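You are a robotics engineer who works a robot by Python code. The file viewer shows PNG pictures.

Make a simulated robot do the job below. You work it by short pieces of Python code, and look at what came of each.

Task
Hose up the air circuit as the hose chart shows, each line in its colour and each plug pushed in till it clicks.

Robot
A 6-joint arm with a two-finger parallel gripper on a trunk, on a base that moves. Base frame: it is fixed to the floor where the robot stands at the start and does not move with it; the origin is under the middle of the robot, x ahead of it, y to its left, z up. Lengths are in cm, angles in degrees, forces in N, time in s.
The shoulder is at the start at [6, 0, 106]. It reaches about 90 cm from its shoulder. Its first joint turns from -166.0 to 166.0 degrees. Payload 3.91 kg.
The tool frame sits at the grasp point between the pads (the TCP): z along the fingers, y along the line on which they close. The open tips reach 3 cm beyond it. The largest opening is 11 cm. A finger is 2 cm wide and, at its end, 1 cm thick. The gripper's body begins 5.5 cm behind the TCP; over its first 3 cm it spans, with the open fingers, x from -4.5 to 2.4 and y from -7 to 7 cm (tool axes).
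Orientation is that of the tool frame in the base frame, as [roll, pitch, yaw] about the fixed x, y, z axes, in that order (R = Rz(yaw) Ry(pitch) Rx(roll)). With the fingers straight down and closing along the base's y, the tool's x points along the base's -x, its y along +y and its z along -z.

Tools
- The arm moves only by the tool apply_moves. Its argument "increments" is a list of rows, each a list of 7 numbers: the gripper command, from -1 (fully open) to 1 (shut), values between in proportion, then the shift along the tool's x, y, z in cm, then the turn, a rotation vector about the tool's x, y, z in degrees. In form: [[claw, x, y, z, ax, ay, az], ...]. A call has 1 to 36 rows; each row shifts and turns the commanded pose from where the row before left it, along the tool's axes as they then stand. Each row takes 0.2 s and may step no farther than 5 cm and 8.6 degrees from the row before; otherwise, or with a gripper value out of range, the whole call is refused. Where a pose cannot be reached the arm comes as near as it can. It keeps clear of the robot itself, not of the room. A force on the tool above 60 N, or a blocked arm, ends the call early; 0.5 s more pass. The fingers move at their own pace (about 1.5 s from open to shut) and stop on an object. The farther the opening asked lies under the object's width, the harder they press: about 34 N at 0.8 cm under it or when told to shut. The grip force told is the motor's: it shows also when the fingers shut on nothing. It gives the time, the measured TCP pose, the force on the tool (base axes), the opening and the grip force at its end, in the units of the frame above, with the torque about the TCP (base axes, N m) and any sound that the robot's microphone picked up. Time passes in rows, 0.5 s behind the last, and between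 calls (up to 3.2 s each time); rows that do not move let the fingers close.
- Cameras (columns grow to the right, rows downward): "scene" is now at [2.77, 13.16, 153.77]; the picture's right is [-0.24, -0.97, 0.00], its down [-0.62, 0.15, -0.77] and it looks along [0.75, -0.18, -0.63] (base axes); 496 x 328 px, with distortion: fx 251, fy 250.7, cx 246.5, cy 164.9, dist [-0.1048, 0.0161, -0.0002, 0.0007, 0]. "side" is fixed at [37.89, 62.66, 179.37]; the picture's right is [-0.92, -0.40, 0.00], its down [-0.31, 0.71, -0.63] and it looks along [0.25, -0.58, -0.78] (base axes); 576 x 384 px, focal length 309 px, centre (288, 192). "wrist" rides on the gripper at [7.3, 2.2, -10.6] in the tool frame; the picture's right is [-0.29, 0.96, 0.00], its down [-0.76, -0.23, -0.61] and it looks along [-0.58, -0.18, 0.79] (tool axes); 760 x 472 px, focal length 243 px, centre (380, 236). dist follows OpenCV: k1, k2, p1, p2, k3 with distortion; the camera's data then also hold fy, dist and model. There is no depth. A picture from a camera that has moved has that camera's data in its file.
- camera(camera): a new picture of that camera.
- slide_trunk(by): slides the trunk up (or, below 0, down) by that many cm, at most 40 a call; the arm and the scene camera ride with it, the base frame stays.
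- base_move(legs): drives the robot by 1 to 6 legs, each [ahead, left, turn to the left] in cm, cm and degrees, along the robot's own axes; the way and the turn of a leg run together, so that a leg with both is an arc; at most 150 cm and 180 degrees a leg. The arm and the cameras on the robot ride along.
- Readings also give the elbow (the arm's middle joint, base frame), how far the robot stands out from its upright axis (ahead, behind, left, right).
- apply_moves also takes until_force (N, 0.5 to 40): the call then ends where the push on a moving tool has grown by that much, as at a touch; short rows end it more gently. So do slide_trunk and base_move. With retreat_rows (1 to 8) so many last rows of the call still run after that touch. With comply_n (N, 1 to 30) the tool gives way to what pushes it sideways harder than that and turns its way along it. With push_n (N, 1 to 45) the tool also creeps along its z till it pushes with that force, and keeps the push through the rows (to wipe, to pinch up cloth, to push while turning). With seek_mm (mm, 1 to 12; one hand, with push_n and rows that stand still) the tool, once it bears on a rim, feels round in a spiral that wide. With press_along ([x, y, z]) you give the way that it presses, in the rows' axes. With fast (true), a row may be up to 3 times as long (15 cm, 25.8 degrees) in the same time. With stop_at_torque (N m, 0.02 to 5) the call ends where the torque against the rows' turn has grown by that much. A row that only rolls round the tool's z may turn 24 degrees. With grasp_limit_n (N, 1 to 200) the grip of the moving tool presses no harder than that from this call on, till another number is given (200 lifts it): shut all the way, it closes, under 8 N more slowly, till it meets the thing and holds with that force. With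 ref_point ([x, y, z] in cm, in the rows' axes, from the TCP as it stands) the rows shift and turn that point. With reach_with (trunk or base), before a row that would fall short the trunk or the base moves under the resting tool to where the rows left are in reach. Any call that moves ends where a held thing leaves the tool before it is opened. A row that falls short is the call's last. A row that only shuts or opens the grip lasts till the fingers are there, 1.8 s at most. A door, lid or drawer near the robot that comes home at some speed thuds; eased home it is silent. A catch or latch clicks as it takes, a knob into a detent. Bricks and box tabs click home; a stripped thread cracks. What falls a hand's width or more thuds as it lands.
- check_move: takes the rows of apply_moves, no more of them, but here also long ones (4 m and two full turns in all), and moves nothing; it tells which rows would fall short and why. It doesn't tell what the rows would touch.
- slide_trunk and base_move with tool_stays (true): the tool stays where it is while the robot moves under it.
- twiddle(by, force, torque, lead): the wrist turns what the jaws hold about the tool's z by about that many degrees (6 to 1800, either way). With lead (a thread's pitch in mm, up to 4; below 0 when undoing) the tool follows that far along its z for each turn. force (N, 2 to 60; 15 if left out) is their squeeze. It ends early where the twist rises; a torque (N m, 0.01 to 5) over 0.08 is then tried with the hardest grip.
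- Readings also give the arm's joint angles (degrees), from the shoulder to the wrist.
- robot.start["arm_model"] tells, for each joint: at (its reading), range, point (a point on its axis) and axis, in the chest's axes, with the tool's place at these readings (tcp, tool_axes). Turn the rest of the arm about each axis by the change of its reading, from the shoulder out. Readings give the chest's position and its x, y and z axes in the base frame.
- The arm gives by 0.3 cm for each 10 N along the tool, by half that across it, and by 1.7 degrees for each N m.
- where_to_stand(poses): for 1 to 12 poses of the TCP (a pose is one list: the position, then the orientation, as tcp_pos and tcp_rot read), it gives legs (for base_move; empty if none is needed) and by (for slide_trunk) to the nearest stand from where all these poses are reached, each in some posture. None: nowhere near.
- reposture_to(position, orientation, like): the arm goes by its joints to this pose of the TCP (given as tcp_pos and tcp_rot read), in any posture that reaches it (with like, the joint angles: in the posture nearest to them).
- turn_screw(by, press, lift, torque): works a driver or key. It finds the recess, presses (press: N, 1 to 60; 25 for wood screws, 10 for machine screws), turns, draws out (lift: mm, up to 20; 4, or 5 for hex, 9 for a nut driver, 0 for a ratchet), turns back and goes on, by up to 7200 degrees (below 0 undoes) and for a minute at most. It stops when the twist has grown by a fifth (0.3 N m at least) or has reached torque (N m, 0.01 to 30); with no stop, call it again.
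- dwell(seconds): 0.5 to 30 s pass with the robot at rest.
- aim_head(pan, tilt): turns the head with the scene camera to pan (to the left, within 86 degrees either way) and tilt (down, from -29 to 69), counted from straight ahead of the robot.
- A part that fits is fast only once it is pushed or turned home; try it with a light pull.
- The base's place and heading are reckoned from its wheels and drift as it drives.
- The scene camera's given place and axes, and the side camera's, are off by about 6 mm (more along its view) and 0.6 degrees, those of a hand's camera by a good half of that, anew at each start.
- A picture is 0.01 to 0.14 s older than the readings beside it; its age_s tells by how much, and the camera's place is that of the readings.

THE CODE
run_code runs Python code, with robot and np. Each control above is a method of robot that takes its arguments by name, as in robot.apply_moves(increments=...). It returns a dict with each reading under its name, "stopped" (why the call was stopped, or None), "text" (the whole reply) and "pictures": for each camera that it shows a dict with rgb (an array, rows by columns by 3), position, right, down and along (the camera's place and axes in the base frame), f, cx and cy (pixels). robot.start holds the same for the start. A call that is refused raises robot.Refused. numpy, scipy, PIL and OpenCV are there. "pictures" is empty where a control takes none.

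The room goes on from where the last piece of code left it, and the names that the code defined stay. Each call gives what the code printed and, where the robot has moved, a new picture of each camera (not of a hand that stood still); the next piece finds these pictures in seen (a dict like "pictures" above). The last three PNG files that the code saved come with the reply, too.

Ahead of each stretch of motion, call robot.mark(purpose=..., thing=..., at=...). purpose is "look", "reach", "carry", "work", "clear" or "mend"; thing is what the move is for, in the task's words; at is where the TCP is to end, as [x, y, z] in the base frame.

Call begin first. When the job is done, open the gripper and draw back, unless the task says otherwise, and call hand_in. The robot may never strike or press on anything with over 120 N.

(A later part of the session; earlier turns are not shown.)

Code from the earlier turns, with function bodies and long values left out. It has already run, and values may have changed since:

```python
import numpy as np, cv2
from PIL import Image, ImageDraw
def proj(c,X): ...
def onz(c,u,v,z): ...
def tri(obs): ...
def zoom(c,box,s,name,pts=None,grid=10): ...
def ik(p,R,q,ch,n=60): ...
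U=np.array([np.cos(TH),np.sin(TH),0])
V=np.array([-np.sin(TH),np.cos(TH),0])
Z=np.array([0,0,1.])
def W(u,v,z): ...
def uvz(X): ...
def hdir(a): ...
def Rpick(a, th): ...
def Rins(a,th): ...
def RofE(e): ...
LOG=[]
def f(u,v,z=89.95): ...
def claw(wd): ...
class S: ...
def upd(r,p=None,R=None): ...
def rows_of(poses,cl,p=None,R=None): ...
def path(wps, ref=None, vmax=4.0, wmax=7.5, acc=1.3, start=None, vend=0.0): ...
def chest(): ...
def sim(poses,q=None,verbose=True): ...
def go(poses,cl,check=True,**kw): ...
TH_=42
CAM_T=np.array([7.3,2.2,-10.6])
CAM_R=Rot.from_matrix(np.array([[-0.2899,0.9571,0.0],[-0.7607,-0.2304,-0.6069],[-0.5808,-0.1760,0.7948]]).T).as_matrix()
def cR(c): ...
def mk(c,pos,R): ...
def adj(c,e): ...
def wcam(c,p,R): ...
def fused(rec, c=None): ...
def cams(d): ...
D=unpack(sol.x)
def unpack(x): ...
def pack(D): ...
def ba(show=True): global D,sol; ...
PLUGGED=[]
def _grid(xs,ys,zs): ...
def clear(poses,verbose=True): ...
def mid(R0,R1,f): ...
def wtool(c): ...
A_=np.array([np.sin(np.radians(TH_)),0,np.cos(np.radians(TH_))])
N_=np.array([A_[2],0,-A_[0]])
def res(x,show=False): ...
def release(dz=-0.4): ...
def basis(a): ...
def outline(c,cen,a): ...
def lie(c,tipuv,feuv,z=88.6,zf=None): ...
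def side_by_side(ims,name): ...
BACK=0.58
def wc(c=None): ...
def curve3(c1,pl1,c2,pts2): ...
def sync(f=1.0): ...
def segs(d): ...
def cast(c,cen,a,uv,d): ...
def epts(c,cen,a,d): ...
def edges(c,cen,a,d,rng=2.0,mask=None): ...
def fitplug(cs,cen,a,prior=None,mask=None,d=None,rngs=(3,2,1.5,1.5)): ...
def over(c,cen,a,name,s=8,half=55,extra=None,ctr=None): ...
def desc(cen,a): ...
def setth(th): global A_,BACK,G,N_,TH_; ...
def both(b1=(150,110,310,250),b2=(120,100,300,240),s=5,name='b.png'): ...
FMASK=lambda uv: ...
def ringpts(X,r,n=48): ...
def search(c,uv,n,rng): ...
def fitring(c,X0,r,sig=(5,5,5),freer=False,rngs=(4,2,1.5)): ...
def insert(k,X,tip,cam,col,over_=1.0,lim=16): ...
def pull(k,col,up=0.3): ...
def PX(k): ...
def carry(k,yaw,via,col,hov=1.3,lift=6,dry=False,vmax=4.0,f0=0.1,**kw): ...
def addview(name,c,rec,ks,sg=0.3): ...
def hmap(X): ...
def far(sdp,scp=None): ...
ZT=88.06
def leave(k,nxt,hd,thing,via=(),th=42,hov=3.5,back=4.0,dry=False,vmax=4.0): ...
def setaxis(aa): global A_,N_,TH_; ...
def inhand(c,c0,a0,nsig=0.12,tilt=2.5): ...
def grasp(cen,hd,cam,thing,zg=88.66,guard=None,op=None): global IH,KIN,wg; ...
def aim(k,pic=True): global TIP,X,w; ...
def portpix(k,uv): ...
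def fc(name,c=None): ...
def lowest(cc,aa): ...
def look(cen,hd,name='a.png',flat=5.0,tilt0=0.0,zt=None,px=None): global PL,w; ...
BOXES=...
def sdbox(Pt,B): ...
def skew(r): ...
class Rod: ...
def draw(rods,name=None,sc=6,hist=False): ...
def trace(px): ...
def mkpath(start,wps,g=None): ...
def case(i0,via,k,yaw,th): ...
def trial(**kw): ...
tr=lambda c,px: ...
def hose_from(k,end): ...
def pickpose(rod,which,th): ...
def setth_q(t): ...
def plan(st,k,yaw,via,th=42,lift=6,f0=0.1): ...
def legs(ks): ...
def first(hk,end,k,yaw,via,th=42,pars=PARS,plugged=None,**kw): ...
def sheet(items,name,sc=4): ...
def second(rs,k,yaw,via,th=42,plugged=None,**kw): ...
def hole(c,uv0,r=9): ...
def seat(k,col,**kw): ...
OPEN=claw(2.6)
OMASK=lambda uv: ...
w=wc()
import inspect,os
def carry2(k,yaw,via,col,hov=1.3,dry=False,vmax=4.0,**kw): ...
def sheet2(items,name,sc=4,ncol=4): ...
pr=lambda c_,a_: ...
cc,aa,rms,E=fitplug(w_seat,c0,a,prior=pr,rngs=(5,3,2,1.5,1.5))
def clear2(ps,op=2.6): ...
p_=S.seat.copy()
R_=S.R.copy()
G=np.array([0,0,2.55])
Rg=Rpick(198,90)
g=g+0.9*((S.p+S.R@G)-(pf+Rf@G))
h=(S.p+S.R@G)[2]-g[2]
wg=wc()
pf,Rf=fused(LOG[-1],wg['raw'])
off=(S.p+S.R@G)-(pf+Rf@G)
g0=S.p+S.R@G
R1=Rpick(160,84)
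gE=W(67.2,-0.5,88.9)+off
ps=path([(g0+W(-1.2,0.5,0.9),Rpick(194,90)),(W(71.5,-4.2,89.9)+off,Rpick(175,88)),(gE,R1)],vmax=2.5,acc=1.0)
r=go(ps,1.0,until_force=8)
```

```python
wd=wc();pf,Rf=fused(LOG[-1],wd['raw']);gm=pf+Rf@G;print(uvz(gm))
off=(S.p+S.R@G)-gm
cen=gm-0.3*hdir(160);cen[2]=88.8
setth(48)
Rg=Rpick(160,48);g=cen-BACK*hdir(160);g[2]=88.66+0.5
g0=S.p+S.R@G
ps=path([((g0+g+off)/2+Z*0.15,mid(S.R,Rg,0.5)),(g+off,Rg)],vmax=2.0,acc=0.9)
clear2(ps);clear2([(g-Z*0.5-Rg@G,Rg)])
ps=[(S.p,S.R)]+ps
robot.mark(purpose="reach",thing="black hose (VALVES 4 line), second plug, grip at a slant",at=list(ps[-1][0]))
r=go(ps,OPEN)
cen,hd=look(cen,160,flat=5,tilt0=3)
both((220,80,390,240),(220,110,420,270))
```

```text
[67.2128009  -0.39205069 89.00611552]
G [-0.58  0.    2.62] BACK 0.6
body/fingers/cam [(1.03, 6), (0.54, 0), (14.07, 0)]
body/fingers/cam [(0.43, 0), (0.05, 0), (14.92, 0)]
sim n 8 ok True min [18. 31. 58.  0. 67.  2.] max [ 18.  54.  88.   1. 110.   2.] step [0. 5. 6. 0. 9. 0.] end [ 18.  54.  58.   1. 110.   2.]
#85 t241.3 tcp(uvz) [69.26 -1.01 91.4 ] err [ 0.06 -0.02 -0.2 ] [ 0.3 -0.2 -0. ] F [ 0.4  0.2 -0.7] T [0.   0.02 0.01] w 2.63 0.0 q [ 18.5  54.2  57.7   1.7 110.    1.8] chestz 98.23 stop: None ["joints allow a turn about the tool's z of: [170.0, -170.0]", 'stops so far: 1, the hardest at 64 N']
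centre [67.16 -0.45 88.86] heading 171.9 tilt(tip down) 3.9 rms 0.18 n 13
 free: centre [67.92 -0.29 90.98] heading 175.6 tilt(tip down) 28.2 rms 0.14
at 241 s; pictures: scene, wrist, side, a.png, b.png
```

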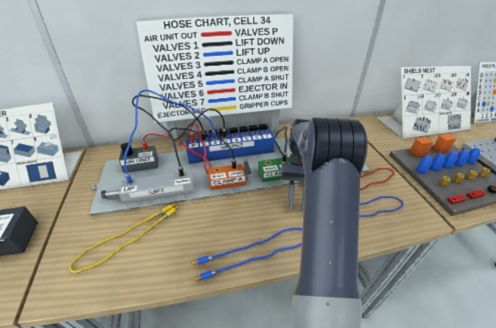

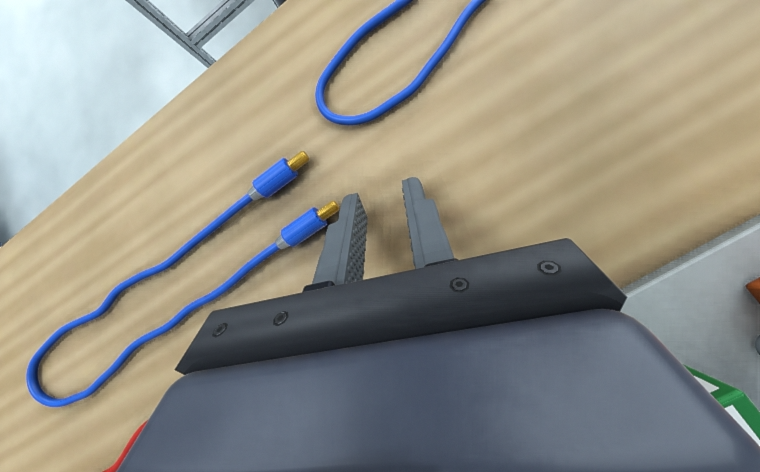

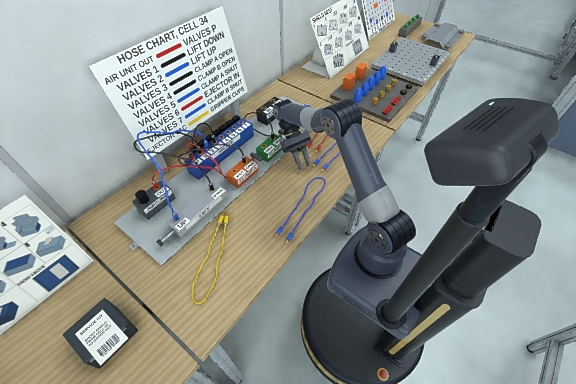

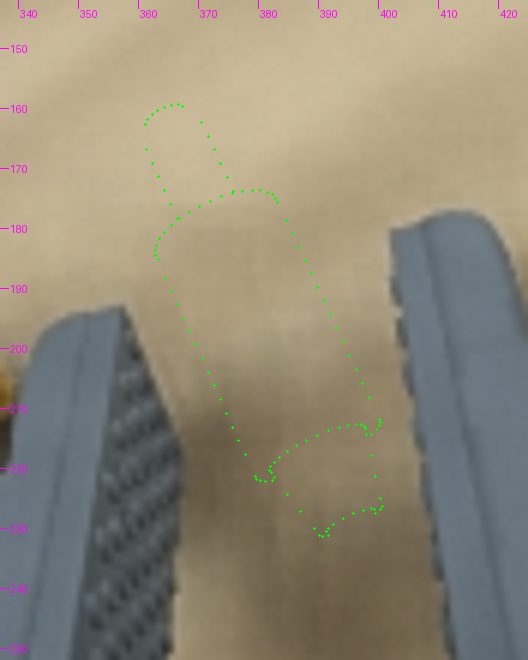

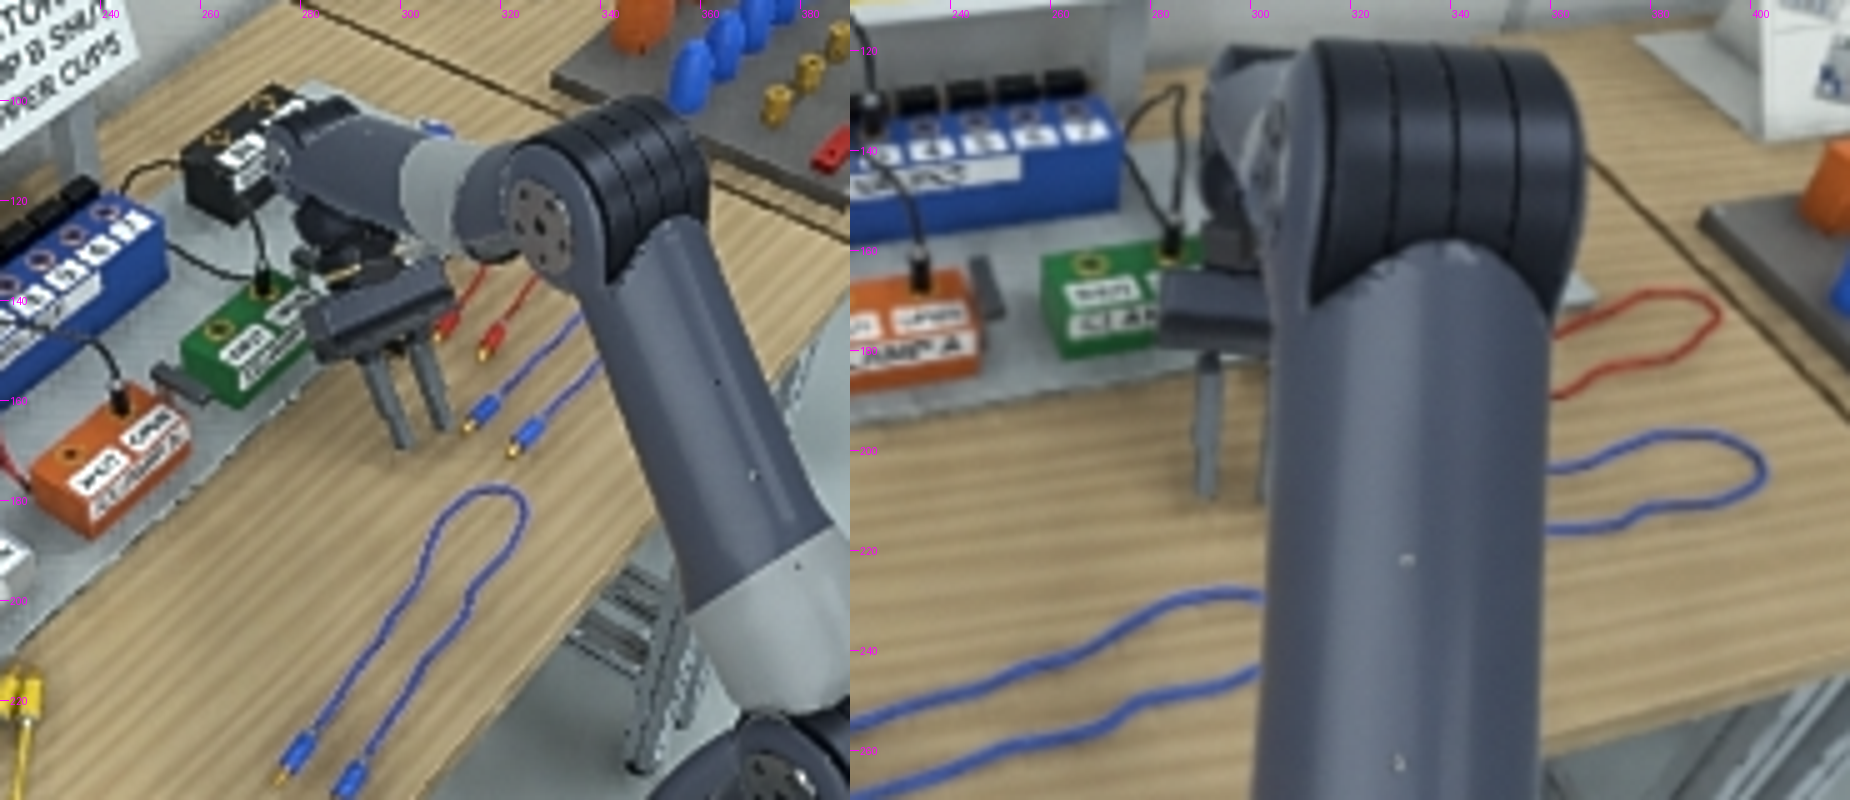

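```python
sd=fc('side');sc=fc('scene')
side_by_side([zoom(sd,(255,110,325,180),13,None),zoom(sc,(260,140,320,215),12,None)],'a.png')
print(uvz(onz(sd,299,149,88.7)),uvz(onz(sd,297,150,88.7)))
```

```text
[76.00510147 -7.83193518 88.7       ] [76.31682961 -6.83970832 88.7       ]
at 241 s; pictures: a.png
```

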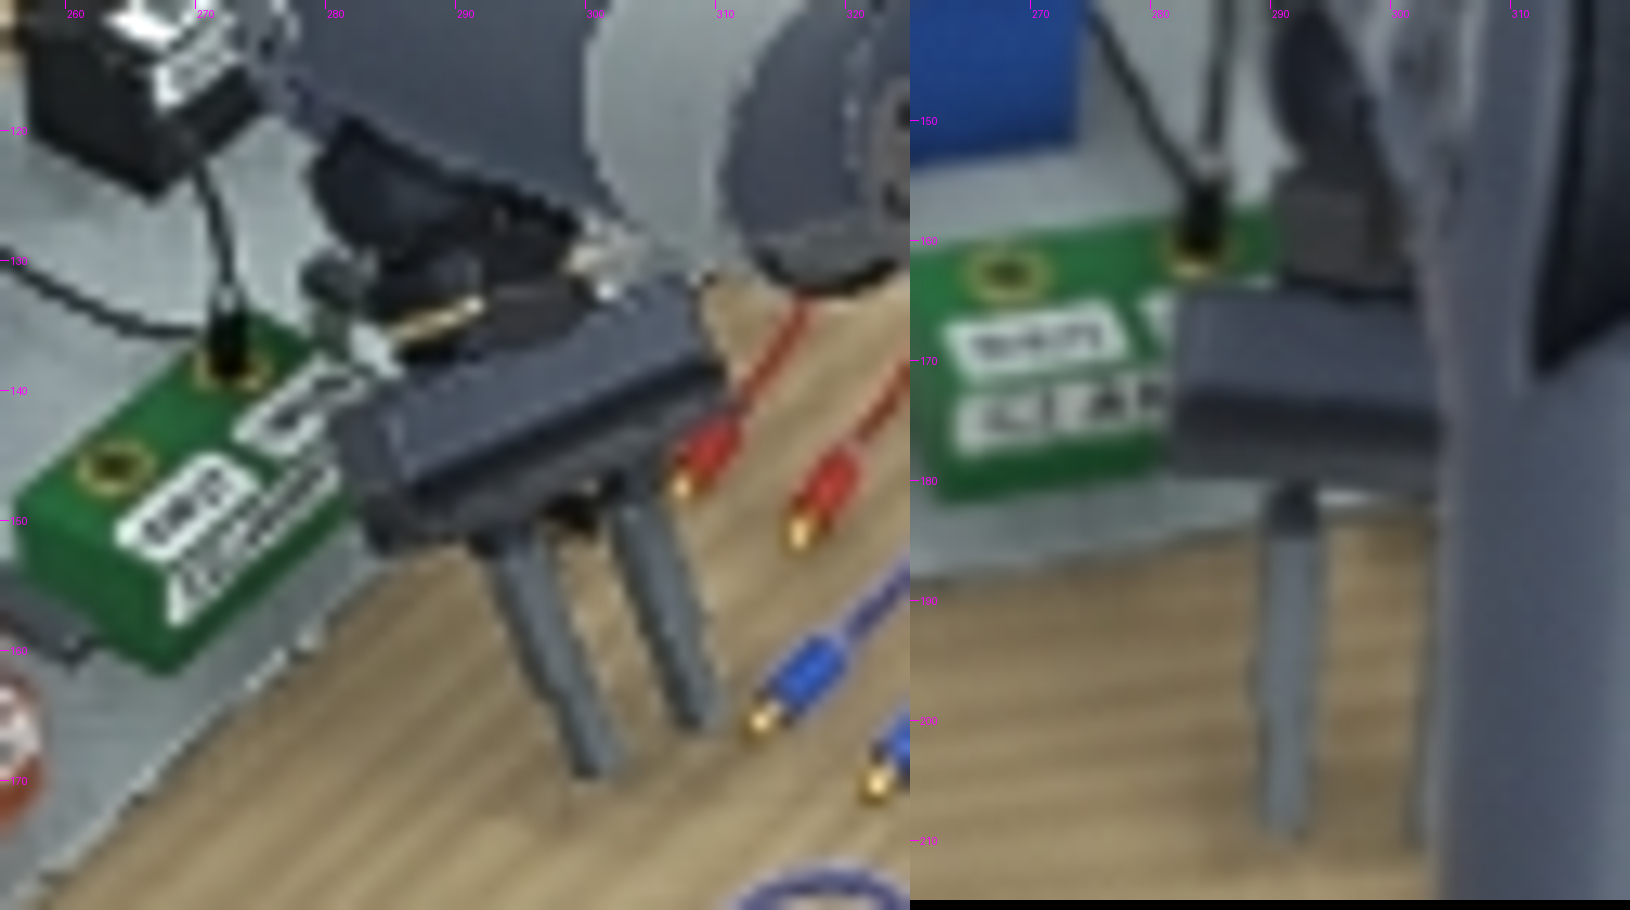

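```python
fs=sorted(os.listdir('pics'),key=lambda f: os.path.getmtime('pics/'+f));print(fs[-24:])
print(LOG[-1].keys() if hasattr(LOG[-1],'keys') else type(LOG[-1]))
```

```text
['035_scene.png', '001_scene.json', '259_scene.json', '158_side.png', '148_wrist.json', '167_wrist.json', '330_wrist.json', '195_wrist.png', '129_wrist.json', '293_wrist.png', '013_wrist.json', '093_wrist.png', '000_side.png', '329_wrist.png', '061_wrist.json', '154_side.png', '185_wrist.png', '244_wrist.png', '298_scene.json', '312_wrist.json', '082_scene.json', '141_side.json', '067_wrist.json', '035_wrist.png']
dict_keys(['r', 'pics', 'p', 'R'])
at 241 s; pictures: none, as the robot has not moved
```

```python
import json
fs=sorted([f for f in os.listdir('pics') if f.endswith('side.png')]);print(fs[-12:])
def sidepic(f):
    c=dict(seen['side']);c['rgb']=np.array(Image.open('pics/'+f).convert('RGB'));return fc('side',c)
def boxover(c,p,R,s=14,half=32):
    u,v=proj(c,p+R@np.array([0,0,-6.]));x0,y0=int(u-half),int(v-half)
    im=Image.fromarray(c['rgb'][y0:y0+2*half,x0:x0+2*half]);im=Image.fromarray((255*(np.array(im)/255.)**0.6).astype('uint8')).resize((2*half*s,2*half*s),Image.BICUBIC);d=ImageDraw.Draw(im)
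    def L(pts,col):
        q=proj(c,p+np.array(pts,float)@R.T);d.line([((a-x0)*s,(b-y0)*s) for a,b in q],fill=col)
    for y in(-7,7): L([(-4.5,y,-5.5),(2.4,y,-5.5),(2.4,y,-8.5),(-4.5,y,-8.5),(-4.5,y,-5.5)],(0,255,0))
    for x in(-4.5,2.4): L([(x,-7,-5.5),(x,7,-5.5)],(0,255,0))
    for y in(-2.3,2.3): L([(-1,y,-5.5),(-1,y,3),(1,y,3),(1,y,-5.5)],(255,0,0))
    return im
for i in (81,83,84,85): print(i,uvz(LOG[i-1]['p']) if i-1<len(LOG) else None)
print(len(LOG))
ims=[]
for f in fs[-5:]: ims.append(Image.fromarray(sidepic(f)['rgb'][90:190,250:350]).resize((300,300)))
side_by_side(ims,'b.png')
```

```text
['298_side.png', '302_side.png', '304_side.png', '310_side.png', '312_side.png', '317_side.png', '319_side.png', '324_side.png', '327_side.png', '329_side.png', '334_side.png', '336_side.png']
81 [83.38328785 -0.89111751 97.14858791]
83 [77.08622936 -8.5350462  91.71030894]
84 [77.08622936 -8.5350462  91.71030894]
85 [67.36145044 -0.31861754 91.64172309]
86
at 241 s; pictures: b.png
```

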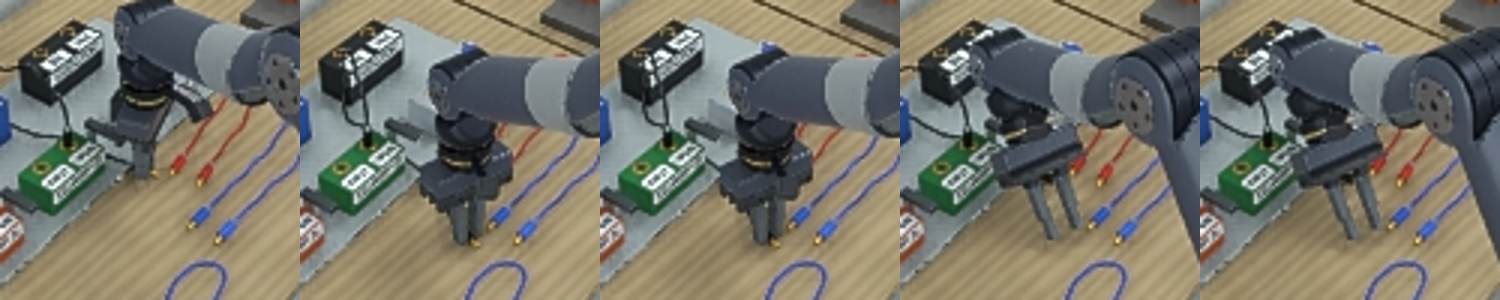

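```python
def meas(i):
    r_=LOG[i]['r'];return np.array(r_['tcp_pos']),RofE(r_['tcp_rot'])
print([uvz(meas(i)[0]).round(1) for i in(81,83,84,85)])
side_by_side([boxover(sidepic('319_side.png'),*meas(81),s=14),boxover(sidepic('329_side.png'),*meas(84),s=14)],'a.png')
```

```text
[array([77.4, -9.5, 94. ]), array([77.2, -8.8, 91.5]), array([67.5, -0.5, 91.5]), array([69.3, -1. , 91.4])]
at 241 s; pictures: a.png
```

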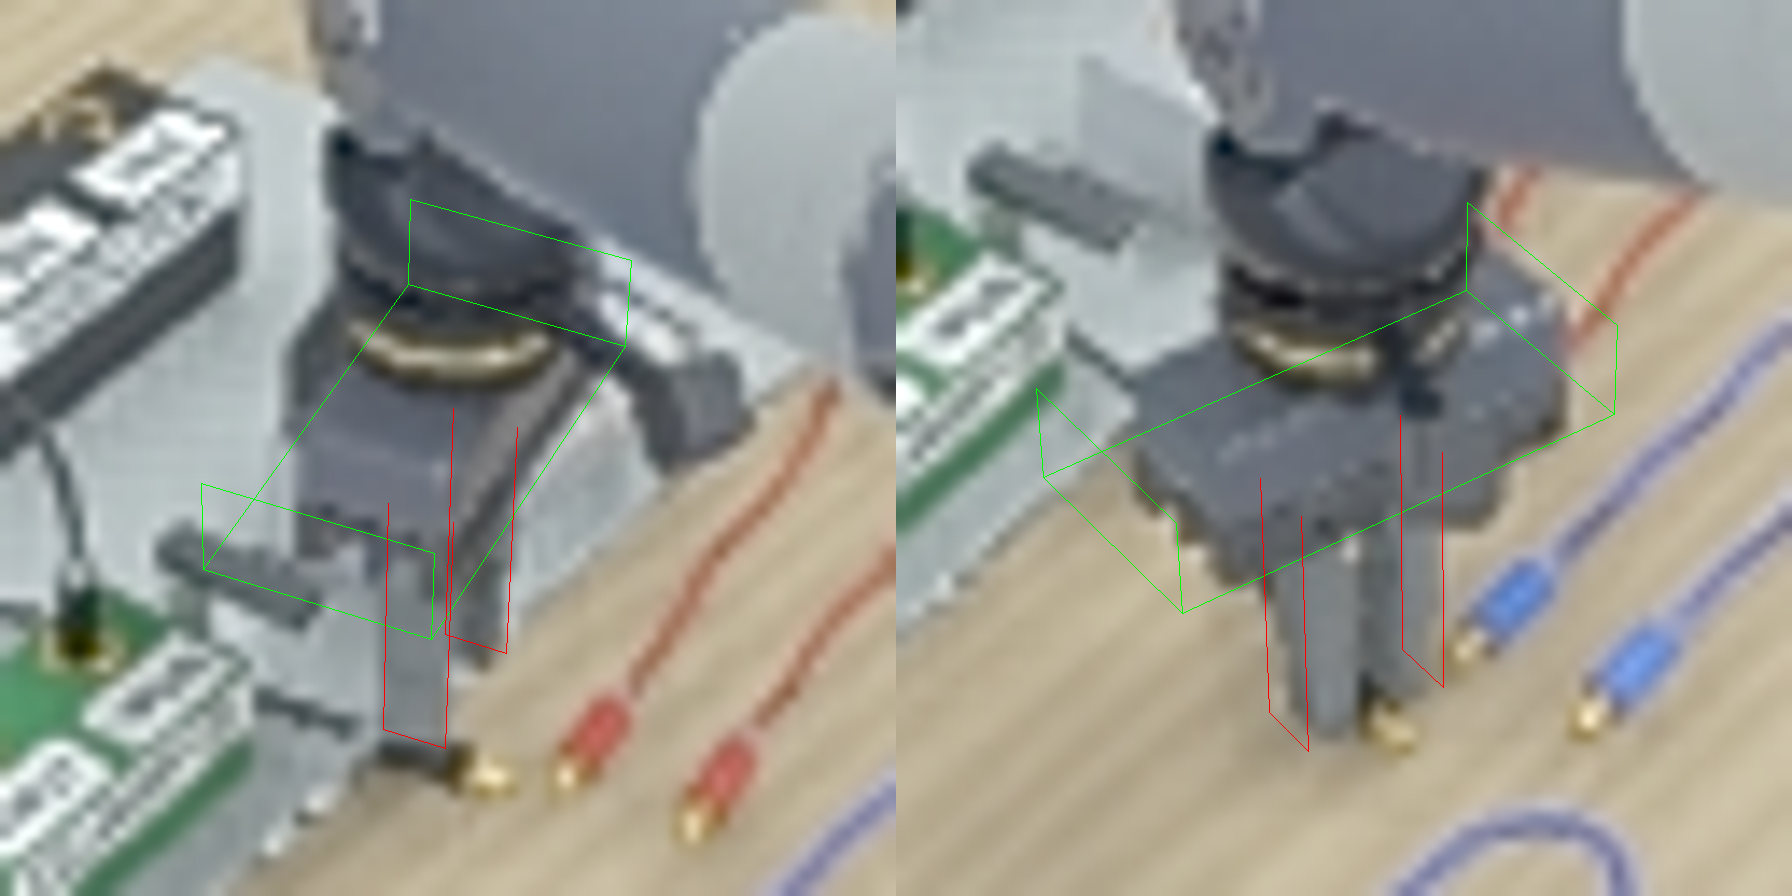

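```python
BD=np.vstack([_grid(np.linspace(-2.4,2.4,7),np.linspace(-5.8,5.8,25),[-5.5,-6,-7,-8,-9,-10,-11.5]),_grid([-4.5,-3.5],np.linspace(-2.5,2.5,9),[-7,-8,-9,-11]),
  np.array([(4.2*np.cos(t),4.2*np.sin(t),z) for t in np.linspace(0,6.28,24) for z in np.arange(-12,-25,-1.5)])])
CB=np.array([CAM_T+CAM_R@np.array([a,b,c]) for a in np.linspace(-2.1,2.1,7) for b in(-1.5,0,1.5) for c in(0.3,-0.5,-1.3,-2.1,-3)])
def dist3(ps,op=1.33,skip=(),verbose=True):
    B=[b for b in BOXES]+[(D['port'][k][0]-.72,D['port'][k][0]+.72,D['port'][k][1]-.72,D['port'][k][1]+.72,80,D['port'][k][2]+3.7) for k in PLUGGED if k not in skip]
    B=np.array(B,float);B[9]=(79.55,85,-6.2,-4.9,95.2,96.15);B[7]=(79.55,85,10.75,12.05,95.2,96.15)
    Fg=np.array([(x,s_*(op/2+t_*(1.05 if z>0.8 else 1.5)),z) for x in(-1,0,1) for s_ in(-1,1) for t_ in(0,.5,1) for z in np.linspace(3,-5.5,18)])
    out=[]
    for Pn in(BD,Fg,CB):
        best=(99,0,0)
        for i,(p,R) in enumerate(ps):
            d=sdbox(uvz(p+Pn@R.T),B)[0].min(0);j=d.argmin()
            if d[j]<best[0]: best=(round(float(d[j]),2),i,int(j))
        out.append(best)
    if verbose: print('body/fingers/cam (dist,pose,box)',out)
    return out
q0=np.array([0,45,55,20,40,-20.])
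for th in(58,64,70):
    setth_q(th)
    for yaw in(10,20,30,45,55,65,75):
        Ri=Rins(yaw,th);p=PX('V4')+Z*2.0-Ri@G
        q,e=ik(p,Ri,q0.copy(),chest());print(th,yaw,q.round(),round(e,2),end=' ');dist3([(p,Ri)],2.2)
```

```text
58 10 [  5.  46.  67.  51.  16. -58.] 0.0 body/fingers/cam (dist,pose,box) [(4.91, 0, 24), (0.56, 0, 12), (0.44, 0, 7)]
58 20 [  8.  48.  64.  61.  27. -74.] 0.0 body/fingers/cam (dist,pose,box) [(4.48, 0, 12), (0.56, 0, 12), (1.21, 0, 7)]
58 30 [ 11.  51.  58.  62.  39. -80.] 0.01 body/fingers/cam (dist,pose,box) [(3.94, 0, 12), (0.35, 0, 13), (2.68, 0, 5)]
58 45 [ 14.  57.  46.  60.  57. -85.] 0.0 body/fingers/cam (dist,pose,box) [(3.88, 0, 12), (0.25, 0, 13), (0.93, 0, 26)]
58 55 [ 16.  63.  34.  59.  69. -86.] 0.0 body/fingers/cam (dist,pose,box) [(2.66, 0, 13), (0.01, 0, 13), (1.07, 0, 26)]
58 65 [ 16.  73.  16.  58.  83. -84.] 0.0 body/fingers/cam (dist,pose,box) [(1.88, 0, 13), (-0.17, 0, 13), (2.22, 0, 26)]
58 75 [ 17.  90. -20.  59. 101. -74.] 1.8 body/fingers/cam (dist,pose,box) [(1.88, 0, 13), (-0.29, 0, 13), (1.01, 0, 12)]
64 10 [  5.  46.  71.  90.  13. -97.] 0.0 body/fingers/cam (dist,pose,box) [(3.82, 0, 24), (0.63, 0, 12), (-0.27, 0, 8)]
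64 20 [  9.  48.  67.  82.  25. -94.] 0.01 body/fingers/cam (dist,pose,box) [(3.73, 0, 24), (0.63, 0, 12), (-0.05, 0, 7)]
64 30 [ 12.  51.  62.  76.  38. -94.] 0.0 body/fingers/cam (dist,pose,box) [(3.2, 0, 12), (0.48, 0, 13), (0.86, 0, 5)]
64 45 [ 15.  58.  49.  69.  56. -93.] 0.0 body/fingers/cam (dist,pose,box) [(3.1, 0, 12), (0.18, 0, 13), (0.79, 0, 26)]
64 55 [ 17.  64.  37.  66.  69. -92.] 0.0 body/fingers/cam (dist,pose,box) [(2.24, 0, 13), (-0.04, 0, 13), (0.98, 0, 26)]
64 65 [ 17.  73.  19.  64.  82. -88.] 0.0 body/fingers/cam (dist,pose,box) [(1.11, 0, 13), (-0.21, 0, 13), (2.27, 0, 5)]
64 75 [ 17.  88. -12.  65.  98. -78.] 1.87 body/fingers/cam (dist,pose,box) [(1.1, 0, 13), (-0.32, 0, 13), (0.69, 0, 12)]
70 10 [   5.   47.   73.  124.   17. -131.] 0.0 body/fingers/cam (dist,pose,box) [(2.75, 0, 24), (0.78, 0, 12), (-0.38, 0, 8)]
70 20 [   9.   49.   70.  102.   28. -114.] 0.0 body/fingers/cam (dist,pose,box) [(2.82, 0, 24), (0.78, 0, 12), (-0.19, 0, 8)]
70 30 [  12.   52.   64.   90.   39. -107.] 0.0 body/fingers/cam (dist,pose,box) [(2.51, 0, 12), (0.52, 0, 13), (-0.84, 0, 5)]
70 45 [  16.   58.   51.   78.   57. -101.] 0.01 body/fingers/cam (dist,pose,box) [(2.37, 0, 12), (0.11, 0, 13), (-0.46, 0, 5)]
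70 55 [ 17.  65.  39.  74.  69. -97.] 0.0 body/fingers/cam (dist,pose,box) [(2.0, 0, 13), (-0.1, 0, 13), (0.11, 0, 5)]
70 65 [ 18.  73.  21.  70.  82. -92.] 0.0 body/fingers/cam (dist,pose,box) [(0.4, 0, 13), (-0.25, 0, 13), (1.36, 0, 5)]
70 75 [ 18.  87.  -7.  70.  96. -82.] 1.59 body/fingers/cam (dist,pose,box) [(0.37, 0, 13), (-0.28, 0, 13), (0.5, 0, 12)]
at 241 s; pictures: none, as the robot has not moved
```

```python
setth(70)
Rg=Rpick(184,82);nx=W(76.7,-7.6,88.95)
ps=path([(W(70.5,-3.2,92.3),mid(S.R,Rg,0.55)),(nx+Z*2.8,Rg)],vmax=3.0)
dist3(ps,2.6);clear2(ps)
robot.mark(purpose="mend",thing="black hose (VALVES 4 line), second plug, slid back",at=list(ps[-1][0]))
r=go(ps,OPEN)
cen,hd=look(nx,184,flat=5,tilt0=8)
both((220,80,390,240),(220,110,420,270))
```

```text
G [-0.18  0.    2.7 ] BACK 0.38
body/fingers/cam (dist,pose,box) [(1.42, 0, 9), (1.02, 0, 0), (11.82, 0, 9)]
body/fingers/cam [(3.05, 5), (1.03, 0), (16.06, 0)]
sim n 8 ok True min [ 18.  44.  58.  -4.  84. -24.] max [ 21.  54.  62.   2. 110.   2.] step [1. 3. 2. 1. 5. 5.] end [ 21.  46.  58.  -3.  84. -24.]
#86 t243.4 tcp(uvz) [76.92 -7.86 94.09] err [ 0.02 -0.27 -0.36] [ 0.1 -0.1 -0.3] F [-0.6 -0.2 -0.3] T [-0.03  0.02  0.  ] w 2.63 0.1 q [ 21.   46.3  57.8  -3.   83.1 -23.9] chestz 98.22 stop: None ["joints allow a turn about the tool's z of: [190.0, -140.0]", 'stops so far: 1, the hardest at 64 N']
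centre [76.38 -7.72 88.69] heading -171.7 tilt(tip down) 8.5 rms 0.47 n 75
 free: centre [76.38 -7.72 88.67] heading -171.7 tilt(tip down) 8.7 rms 0.41
at 243 s; pictures: scene, wrist, side, a.png, b.png
```

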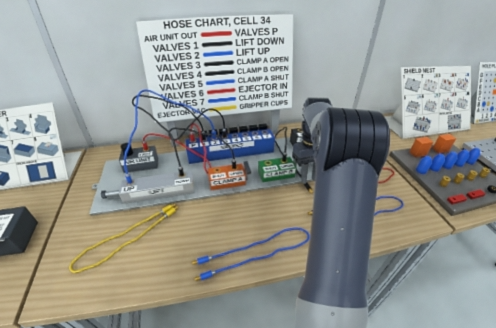

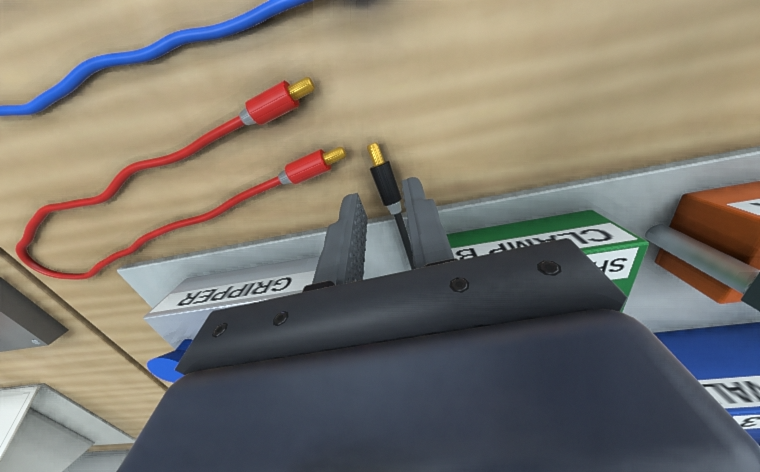

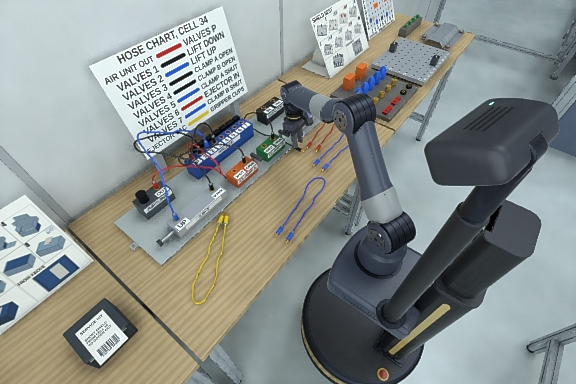

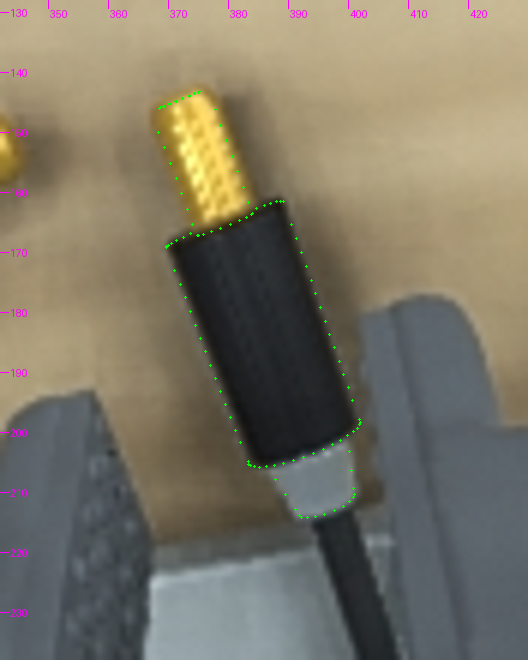

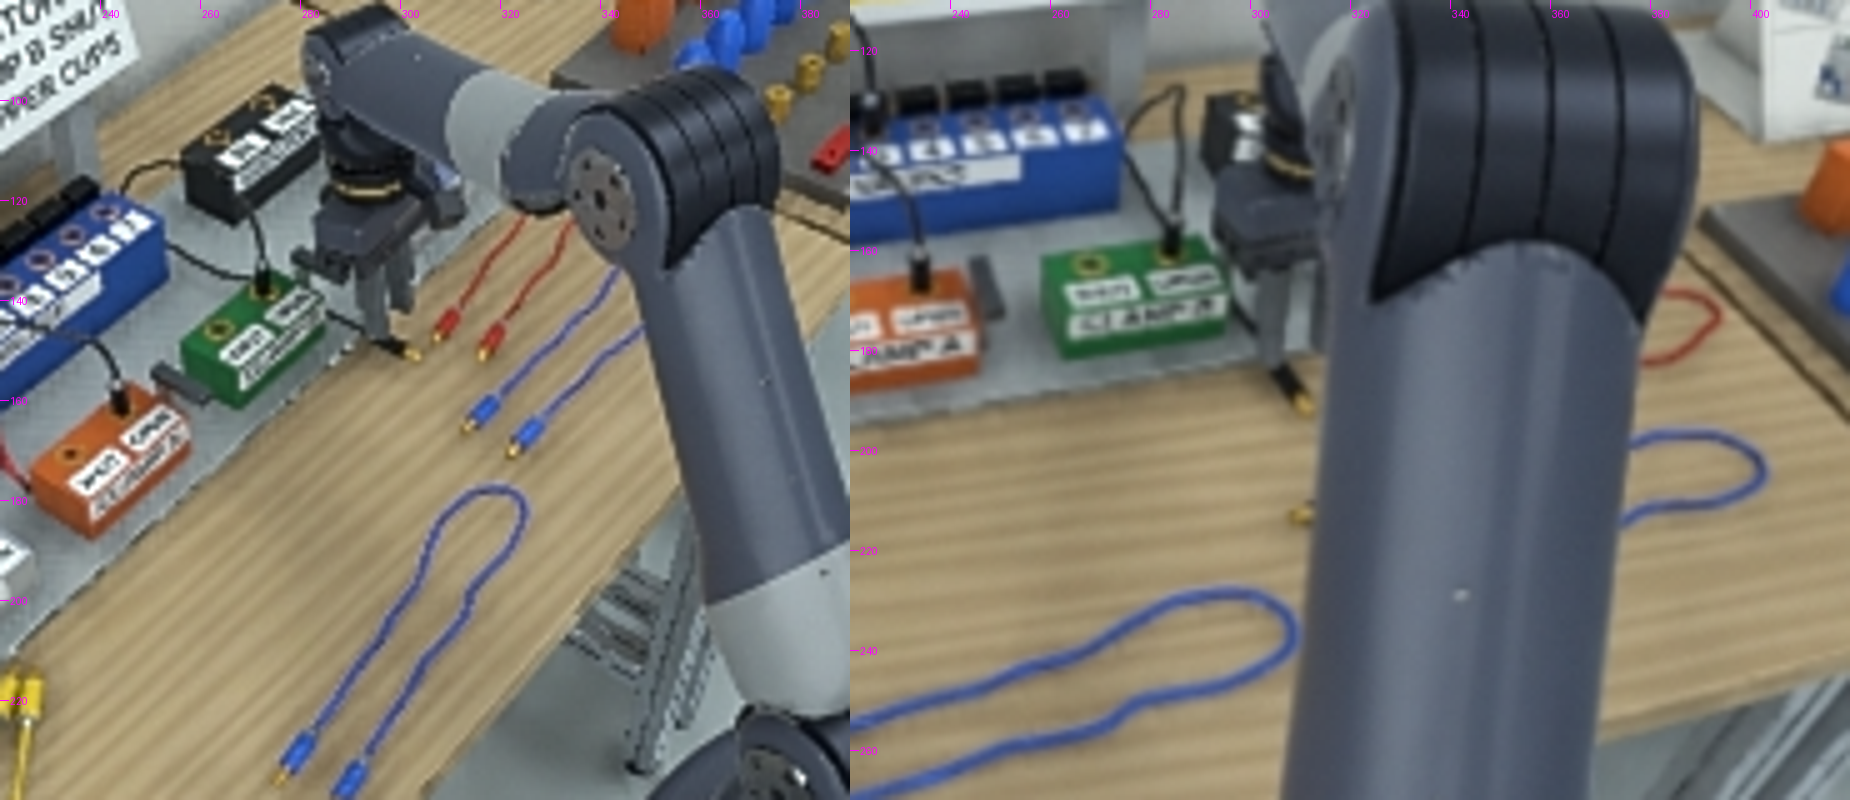

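```python
pf,Rf=fused(LOG[-1],w['raw']);print(uvz(pf),uvz(meas(-1)[0]),uvz(S.p))
for k in('r2a','r2b'):
    p=D['plug'][k];c0=W(p[0],p[1],88.78)
    pr=lambda c_,a_: np.array([(c_[2]-88.78)/0.002,a_[2]/0.002])
    c1,a1,rms,E=fitplug(w,c0,hdir(p[2]),prior=pr,rngs=(6,4,3,2,1.5));print(k,desc(c1,a1),round(rms,2))
    c1,a1,rms,E=fitplug(w,c1,a1,rngs=(1.5,1.5));print('  free',desc(c1,a1),round(rms,2))
    c2,a2,rms,E=fitplug(wg,c0,hdir(p[2]),prior=pr,rngs=(6,4,3,2,1.5));print('  earlier view',desc(c2,a2),round(rms,2))
    c2,a2,rms,E=fitplug(wg,c2,a2,rngs=(1.5,1.5));print('  free',desc(c2,a2),round(rms,2))
pr=lambda c_,a_: np.array([(lowest(c_,a_)-ZT)/0.002])
c1,a1,rms,E=fitplug(w,*PL,prior=pr,rngs=(2,1.5,1.5),mask=OMASK);print(desc(c1,a1),rms)
over(w,c1,a1,'a.png',s=6)
A2,e1=tri([(w,371.7,144.3),(fc('side'),304.2,151.2)]);print(uvz(A2),e1)
```

```text
[76.99103405 -7.87575595 94.08153709] [76.92480883 -7.85767688 94.09      ] [76.90011211 -7.5860068  94.44878007]
r2a centre [ 74.09 -12.65  88.78] heading 98.3 tilt(tip down) 0.0 0.45
  free centre [ 74.13 -12.75  88.55] heading 97.6 tilt(tip down) 3.0 0.41
  earlier view centre [ 74.08 -12.65  88.78] heading 89.8 tilt(tip down) -0.0 0.46
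  free centre [ 74.07 -12.63  88.85] heading 90.7 tilt(tip down) -2.0 0.45
r2b centre [ 70.01 -13.35  88.78] heading 98.9 tilt(tip down) 0.0 0.35
  free centre [ 70.01 -13.33  88.83] heading 99.0 tilt(tip down) 0.3 0.34
  earlier view centre [ 69.98 -13.36  88.78] heading 98.3 tilt(tip down) 0.0 0.47
  free centre [ 69.97 -13.34  88.81] heading 98.4 tilt(tip down) 0.8 0.48
centre [76.38 -7.72 88.69] heading -171.7 tilt(tip down) 8.5 9.660542687356534
[73.56187978 -8.10249906 88.64962042] [0.04, 0.04]
at 243 s; pictures: a.png
```

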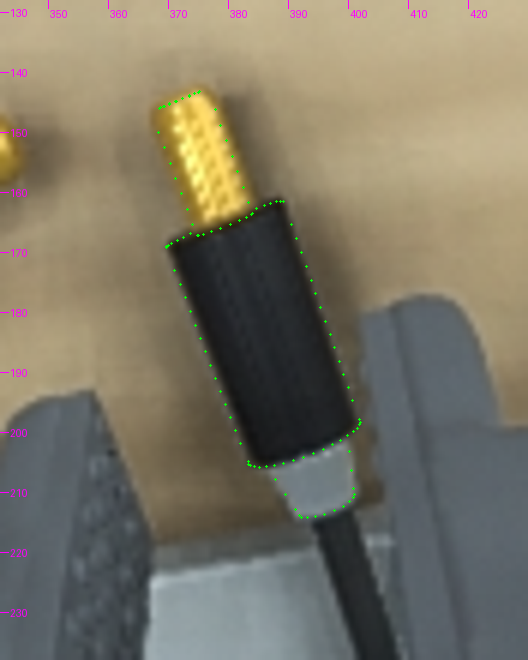

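```python
o=np.array(w['position']);c0=PL[0]+(o-PL[0])*(88.95-PL[0][2])/(o[2]-PL[0][2])
c0[2]+=ZT-lowest(c0,PL[1])
pr=lambda c_,a_: np.array([(lowest(c_,a_)-ZT)/0.02])
c1,a1,rms,E=fitplug(w,c0,PL[1],prior=pr,rngs=(2,1.5,1.5),mask=OMASK);print(desc(c1,a1),rms)
over(w,c1,a1,'a.png',s=6);PL=(c1,a1)
PV=np.array([0,0,3.]);hd=float(np.degrees(np.arctan2(a1@V,a1@U)))
for phi in(72,74,76,78):
    Rg=Rpick(hd,phi);g=c1+0.1*a1-Z*0.03;print(phi,uvz(g).round(2),end=' ');dist3([(g-Rg@PV,Rg)],2.6)
```

```text
centre [76.25 -7.7  89.  ] heading -171.3 tilt(tip down) 10.2 0.4644706709279357
72 [76.16 -7.72 88.95] body/fingers/cam (dist,pose,box) [(0.14, 0, 9), (0.23, 0, 9), (9.33, 0, 9)]
74 [76.16 -7.72 88.95] body/fingers/cam (dist,pose,box) [(0.31, 0, 9), (0.51, 0, 9), (9.57, 0, 9)]
76 [76.16 -7.72 88.95] body/fingers/cam (dist,pose,box) [(0.47, 0, 9), (0.65, 0, 0), (9.81, 0, 9)]
78 [76.16 -7.72 88.95] body/fingers/cam (dist,pose,box) [(0.61, 0, 9), (0.68, 0, 0), (10.06, 0, 9)]
at 243 s; pictures: a.png
```

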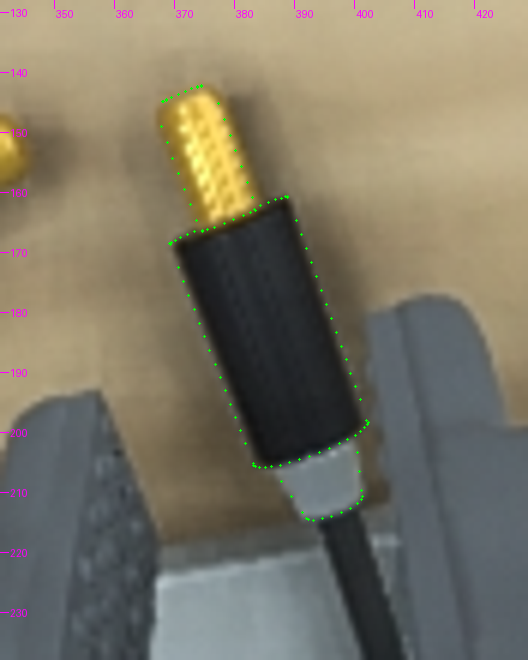

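```python
G=PV.copy();Rg=Rpick(hd,76);g=PL[0]+0.08*PL[1];g[2]=88.88
g=g+0.85*((S.p+S.R@G)-(pf+Rf@G))
h=(S.p+S.R@G)[2]-g[2]
ps=path([(g+Z*h*0.45,Rg),(g,Rg)],vmax=2.0,acc=0.9,wmax=6)
robot.mark(purpose="reach",thing="black hose (VALVES 4 line), second plug",at=list(ps[-1][0]))
r=go(ps,OPEN,until_force=5);assert not r['stopped']
r=go([ps[-1]],1.0,check=False)
wg=wc();pf,Rf=fused(LOG[-1],wg['raw']);print('P',uvz(pf+Rf@G).round(2))
setth(66)
c0=Rf.T@(PL[0]-pf);a0=Rf.T@PL[1];a0[1]=0;a0/=np.linalg.norm(a0);setaxis(a0);KIN=(c0,a0)
print('by kinematics: s %.2f n %.2f angle %.1f'%((c0-G)@A_,(c0-G)@N_,TH_),'P n',((PV-G)@N_).round(2))
IH=inhand(wg,c0,a0)
over(wtool(wg),IH[0],IH[1],'a.png',s=6,half=65,ctr=(380,188))
```

```text
sim n 4 ok True min [ 19.  46.  55.  -6.  83. -27.] max [ 21.  50.  58.  -3.  88. -24.] step [1. 2. 2. 2. 3. 2.] end [ 19.  50.  55.  -6.  87. -27.]
#87 t245.0 tcp(uvz) [76.83 -7.65 91.81] err [ 0.02 -0.29 -0.29] [ 0.4 -0.3 -0.5] F [-0.4 -0.3 -0.6] T [-0.    0.01  0.  ] w 2.63 0.1 q [ 19.7  50.5  55.1  -6.   86.6 -26.7] chestz 98.23 stop: None ["joints allow a turn about the tool's z of: [200.0, -140.0]", 'stops so far: 1, the hardest at 64 N']
#88 t245.7 tcp(uvz) [76.82 -7.61 91.81] err [ 0.01 -0.25 -0.29] [ 0.4 -0.2 -0.5] F [0.2 0.5 0. ] T [-0.    0.01  0.01] w 1.32 34.0 q [ 19.7  50.5  55.1  -6.   86.7 -26.7] chestz 98.22 stop: None ['mean force: [0.13, 0.15, 0.07]', "joints allow a turn about the tool's z of: [200.0, -140.0]", 'stops so far: 1, the hardest at 64 N']
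P [76.23 -7.72 88.9 ]
G [-0.31  0.    2.69] BACK 0.49
by kinematics: s 0.36 n -0.07 angle 66.2 P n -0.16
in hand: centre s 0.31 n -0.13 | tip s 3.05 n -0.43 y -0.11 | angle 60.1 yaw -3.4 rms 0.45
at 246 s; pictures: scene, wrist, side, a.png
```

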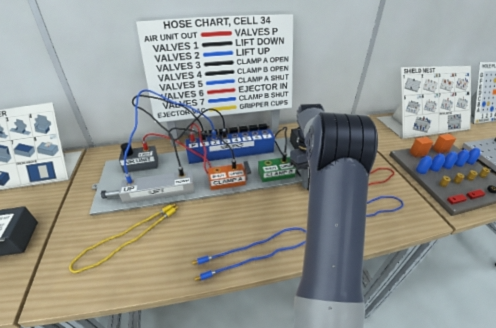

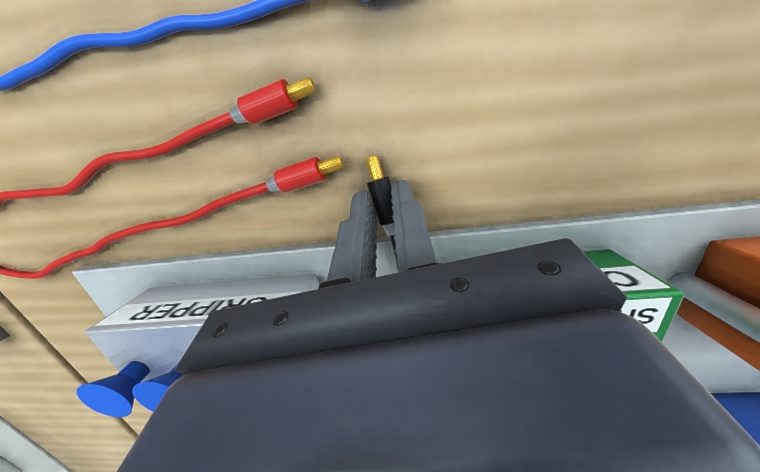

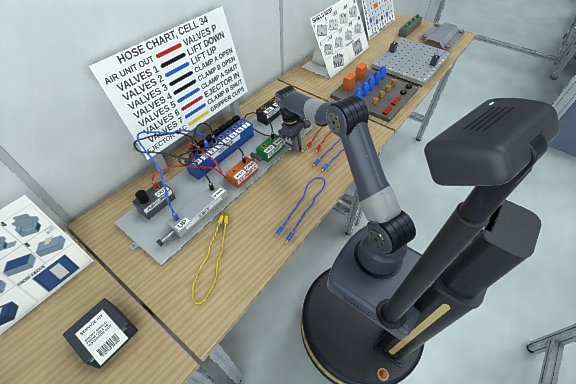

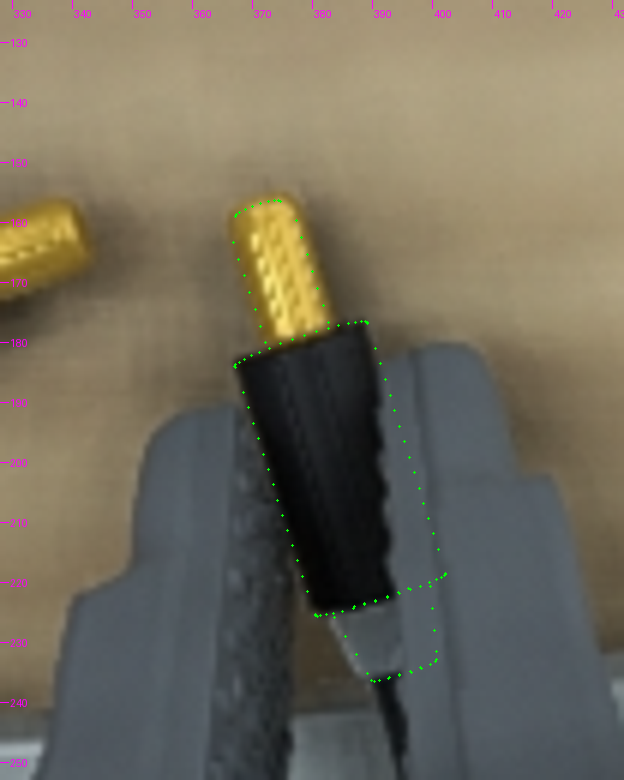

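```python
G=PV.copy()
off=(S.p+S.R@G)-(pf+Rf@G);off[2]=0.22;print(uvz(off))
g0=S.p+S.R@G
PE=W(67.5,-0.7,88.70)
ps=path([(g0+W(-1.3,0.5,0.9),Rpick(186,76)),(W(71.5,-3.8,89.8)+off,Rpick(172,72)),(PE+off,Rpick(162,66))],vmax=2.5,acc=1.0)
dist3(ps);clear2(ps,1.33);print(len(ps))
robot.mark(purpose="mend",thing="black hose plug, out from under the clamp's arm",at=list(ps[-1][0]))
r=go(ps,1.0)
w1=wc();pf,Rf=fused(LOG[-1],w1['raw']);print('P',uvz(pf+Rf@G).round(2),uvz(meas(-1)[0]+meas(-1)[1]@G).round(2))
setth(66);setaxis(KIN[1]);ih=inhand(w1,*KIN);over(wtool(w1),ih[0],ih[1],'a.png',s=6,half=65,ctr=(380,188))
```

```text
[-0.13638176  0.2474206   0.22      ]
body/fingers/cam (dist,pose,box) [(1.11, 0, 9), (0.45, 6, 0), (10.63, 0, 9)]
body/fingers/cam [(0.65, 0), (0.46, 6), (15.36, 6)]
7
sim n 7 ok True min [ 18.  42.  55.  -6.  87. -27.] max [20. 50. 72.  0. 89.  0.] step [1. 2. 4. 2. 1. 7.] end [18. 42. 72.  0. 89.  0.]
#89 t247.6 tcp(uvz) [68.55 -0.82 91.44] err [ 0.03  0.01 -0.22] [ 0.1 -0.2 -0.4] F [-1.1  0.4  1.1] T [-0.01 -0.03 -0.02] w 1.32 34.5 q [18.  42.5 72.1  0.4 89.1  0.5] chestz 98.22 stop: None ["joints allow a turn about the tool's z of: [170.0, -170.0]", 'stops so far: 1, the hardest at 64 N']
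P [67.46 -0.5  88.81] [67.41 -0.43 88.7 ]
G [-0.31  0.    2.69] BACK 0.49
in hand: centre s 0.32 n -0.11 | tip s 3.06 n -0.36 y 0.05 | angle 60.9 yaw -0.0 rms 0.51
at 248 s; pictures: scene, wrist, side, a.png
```

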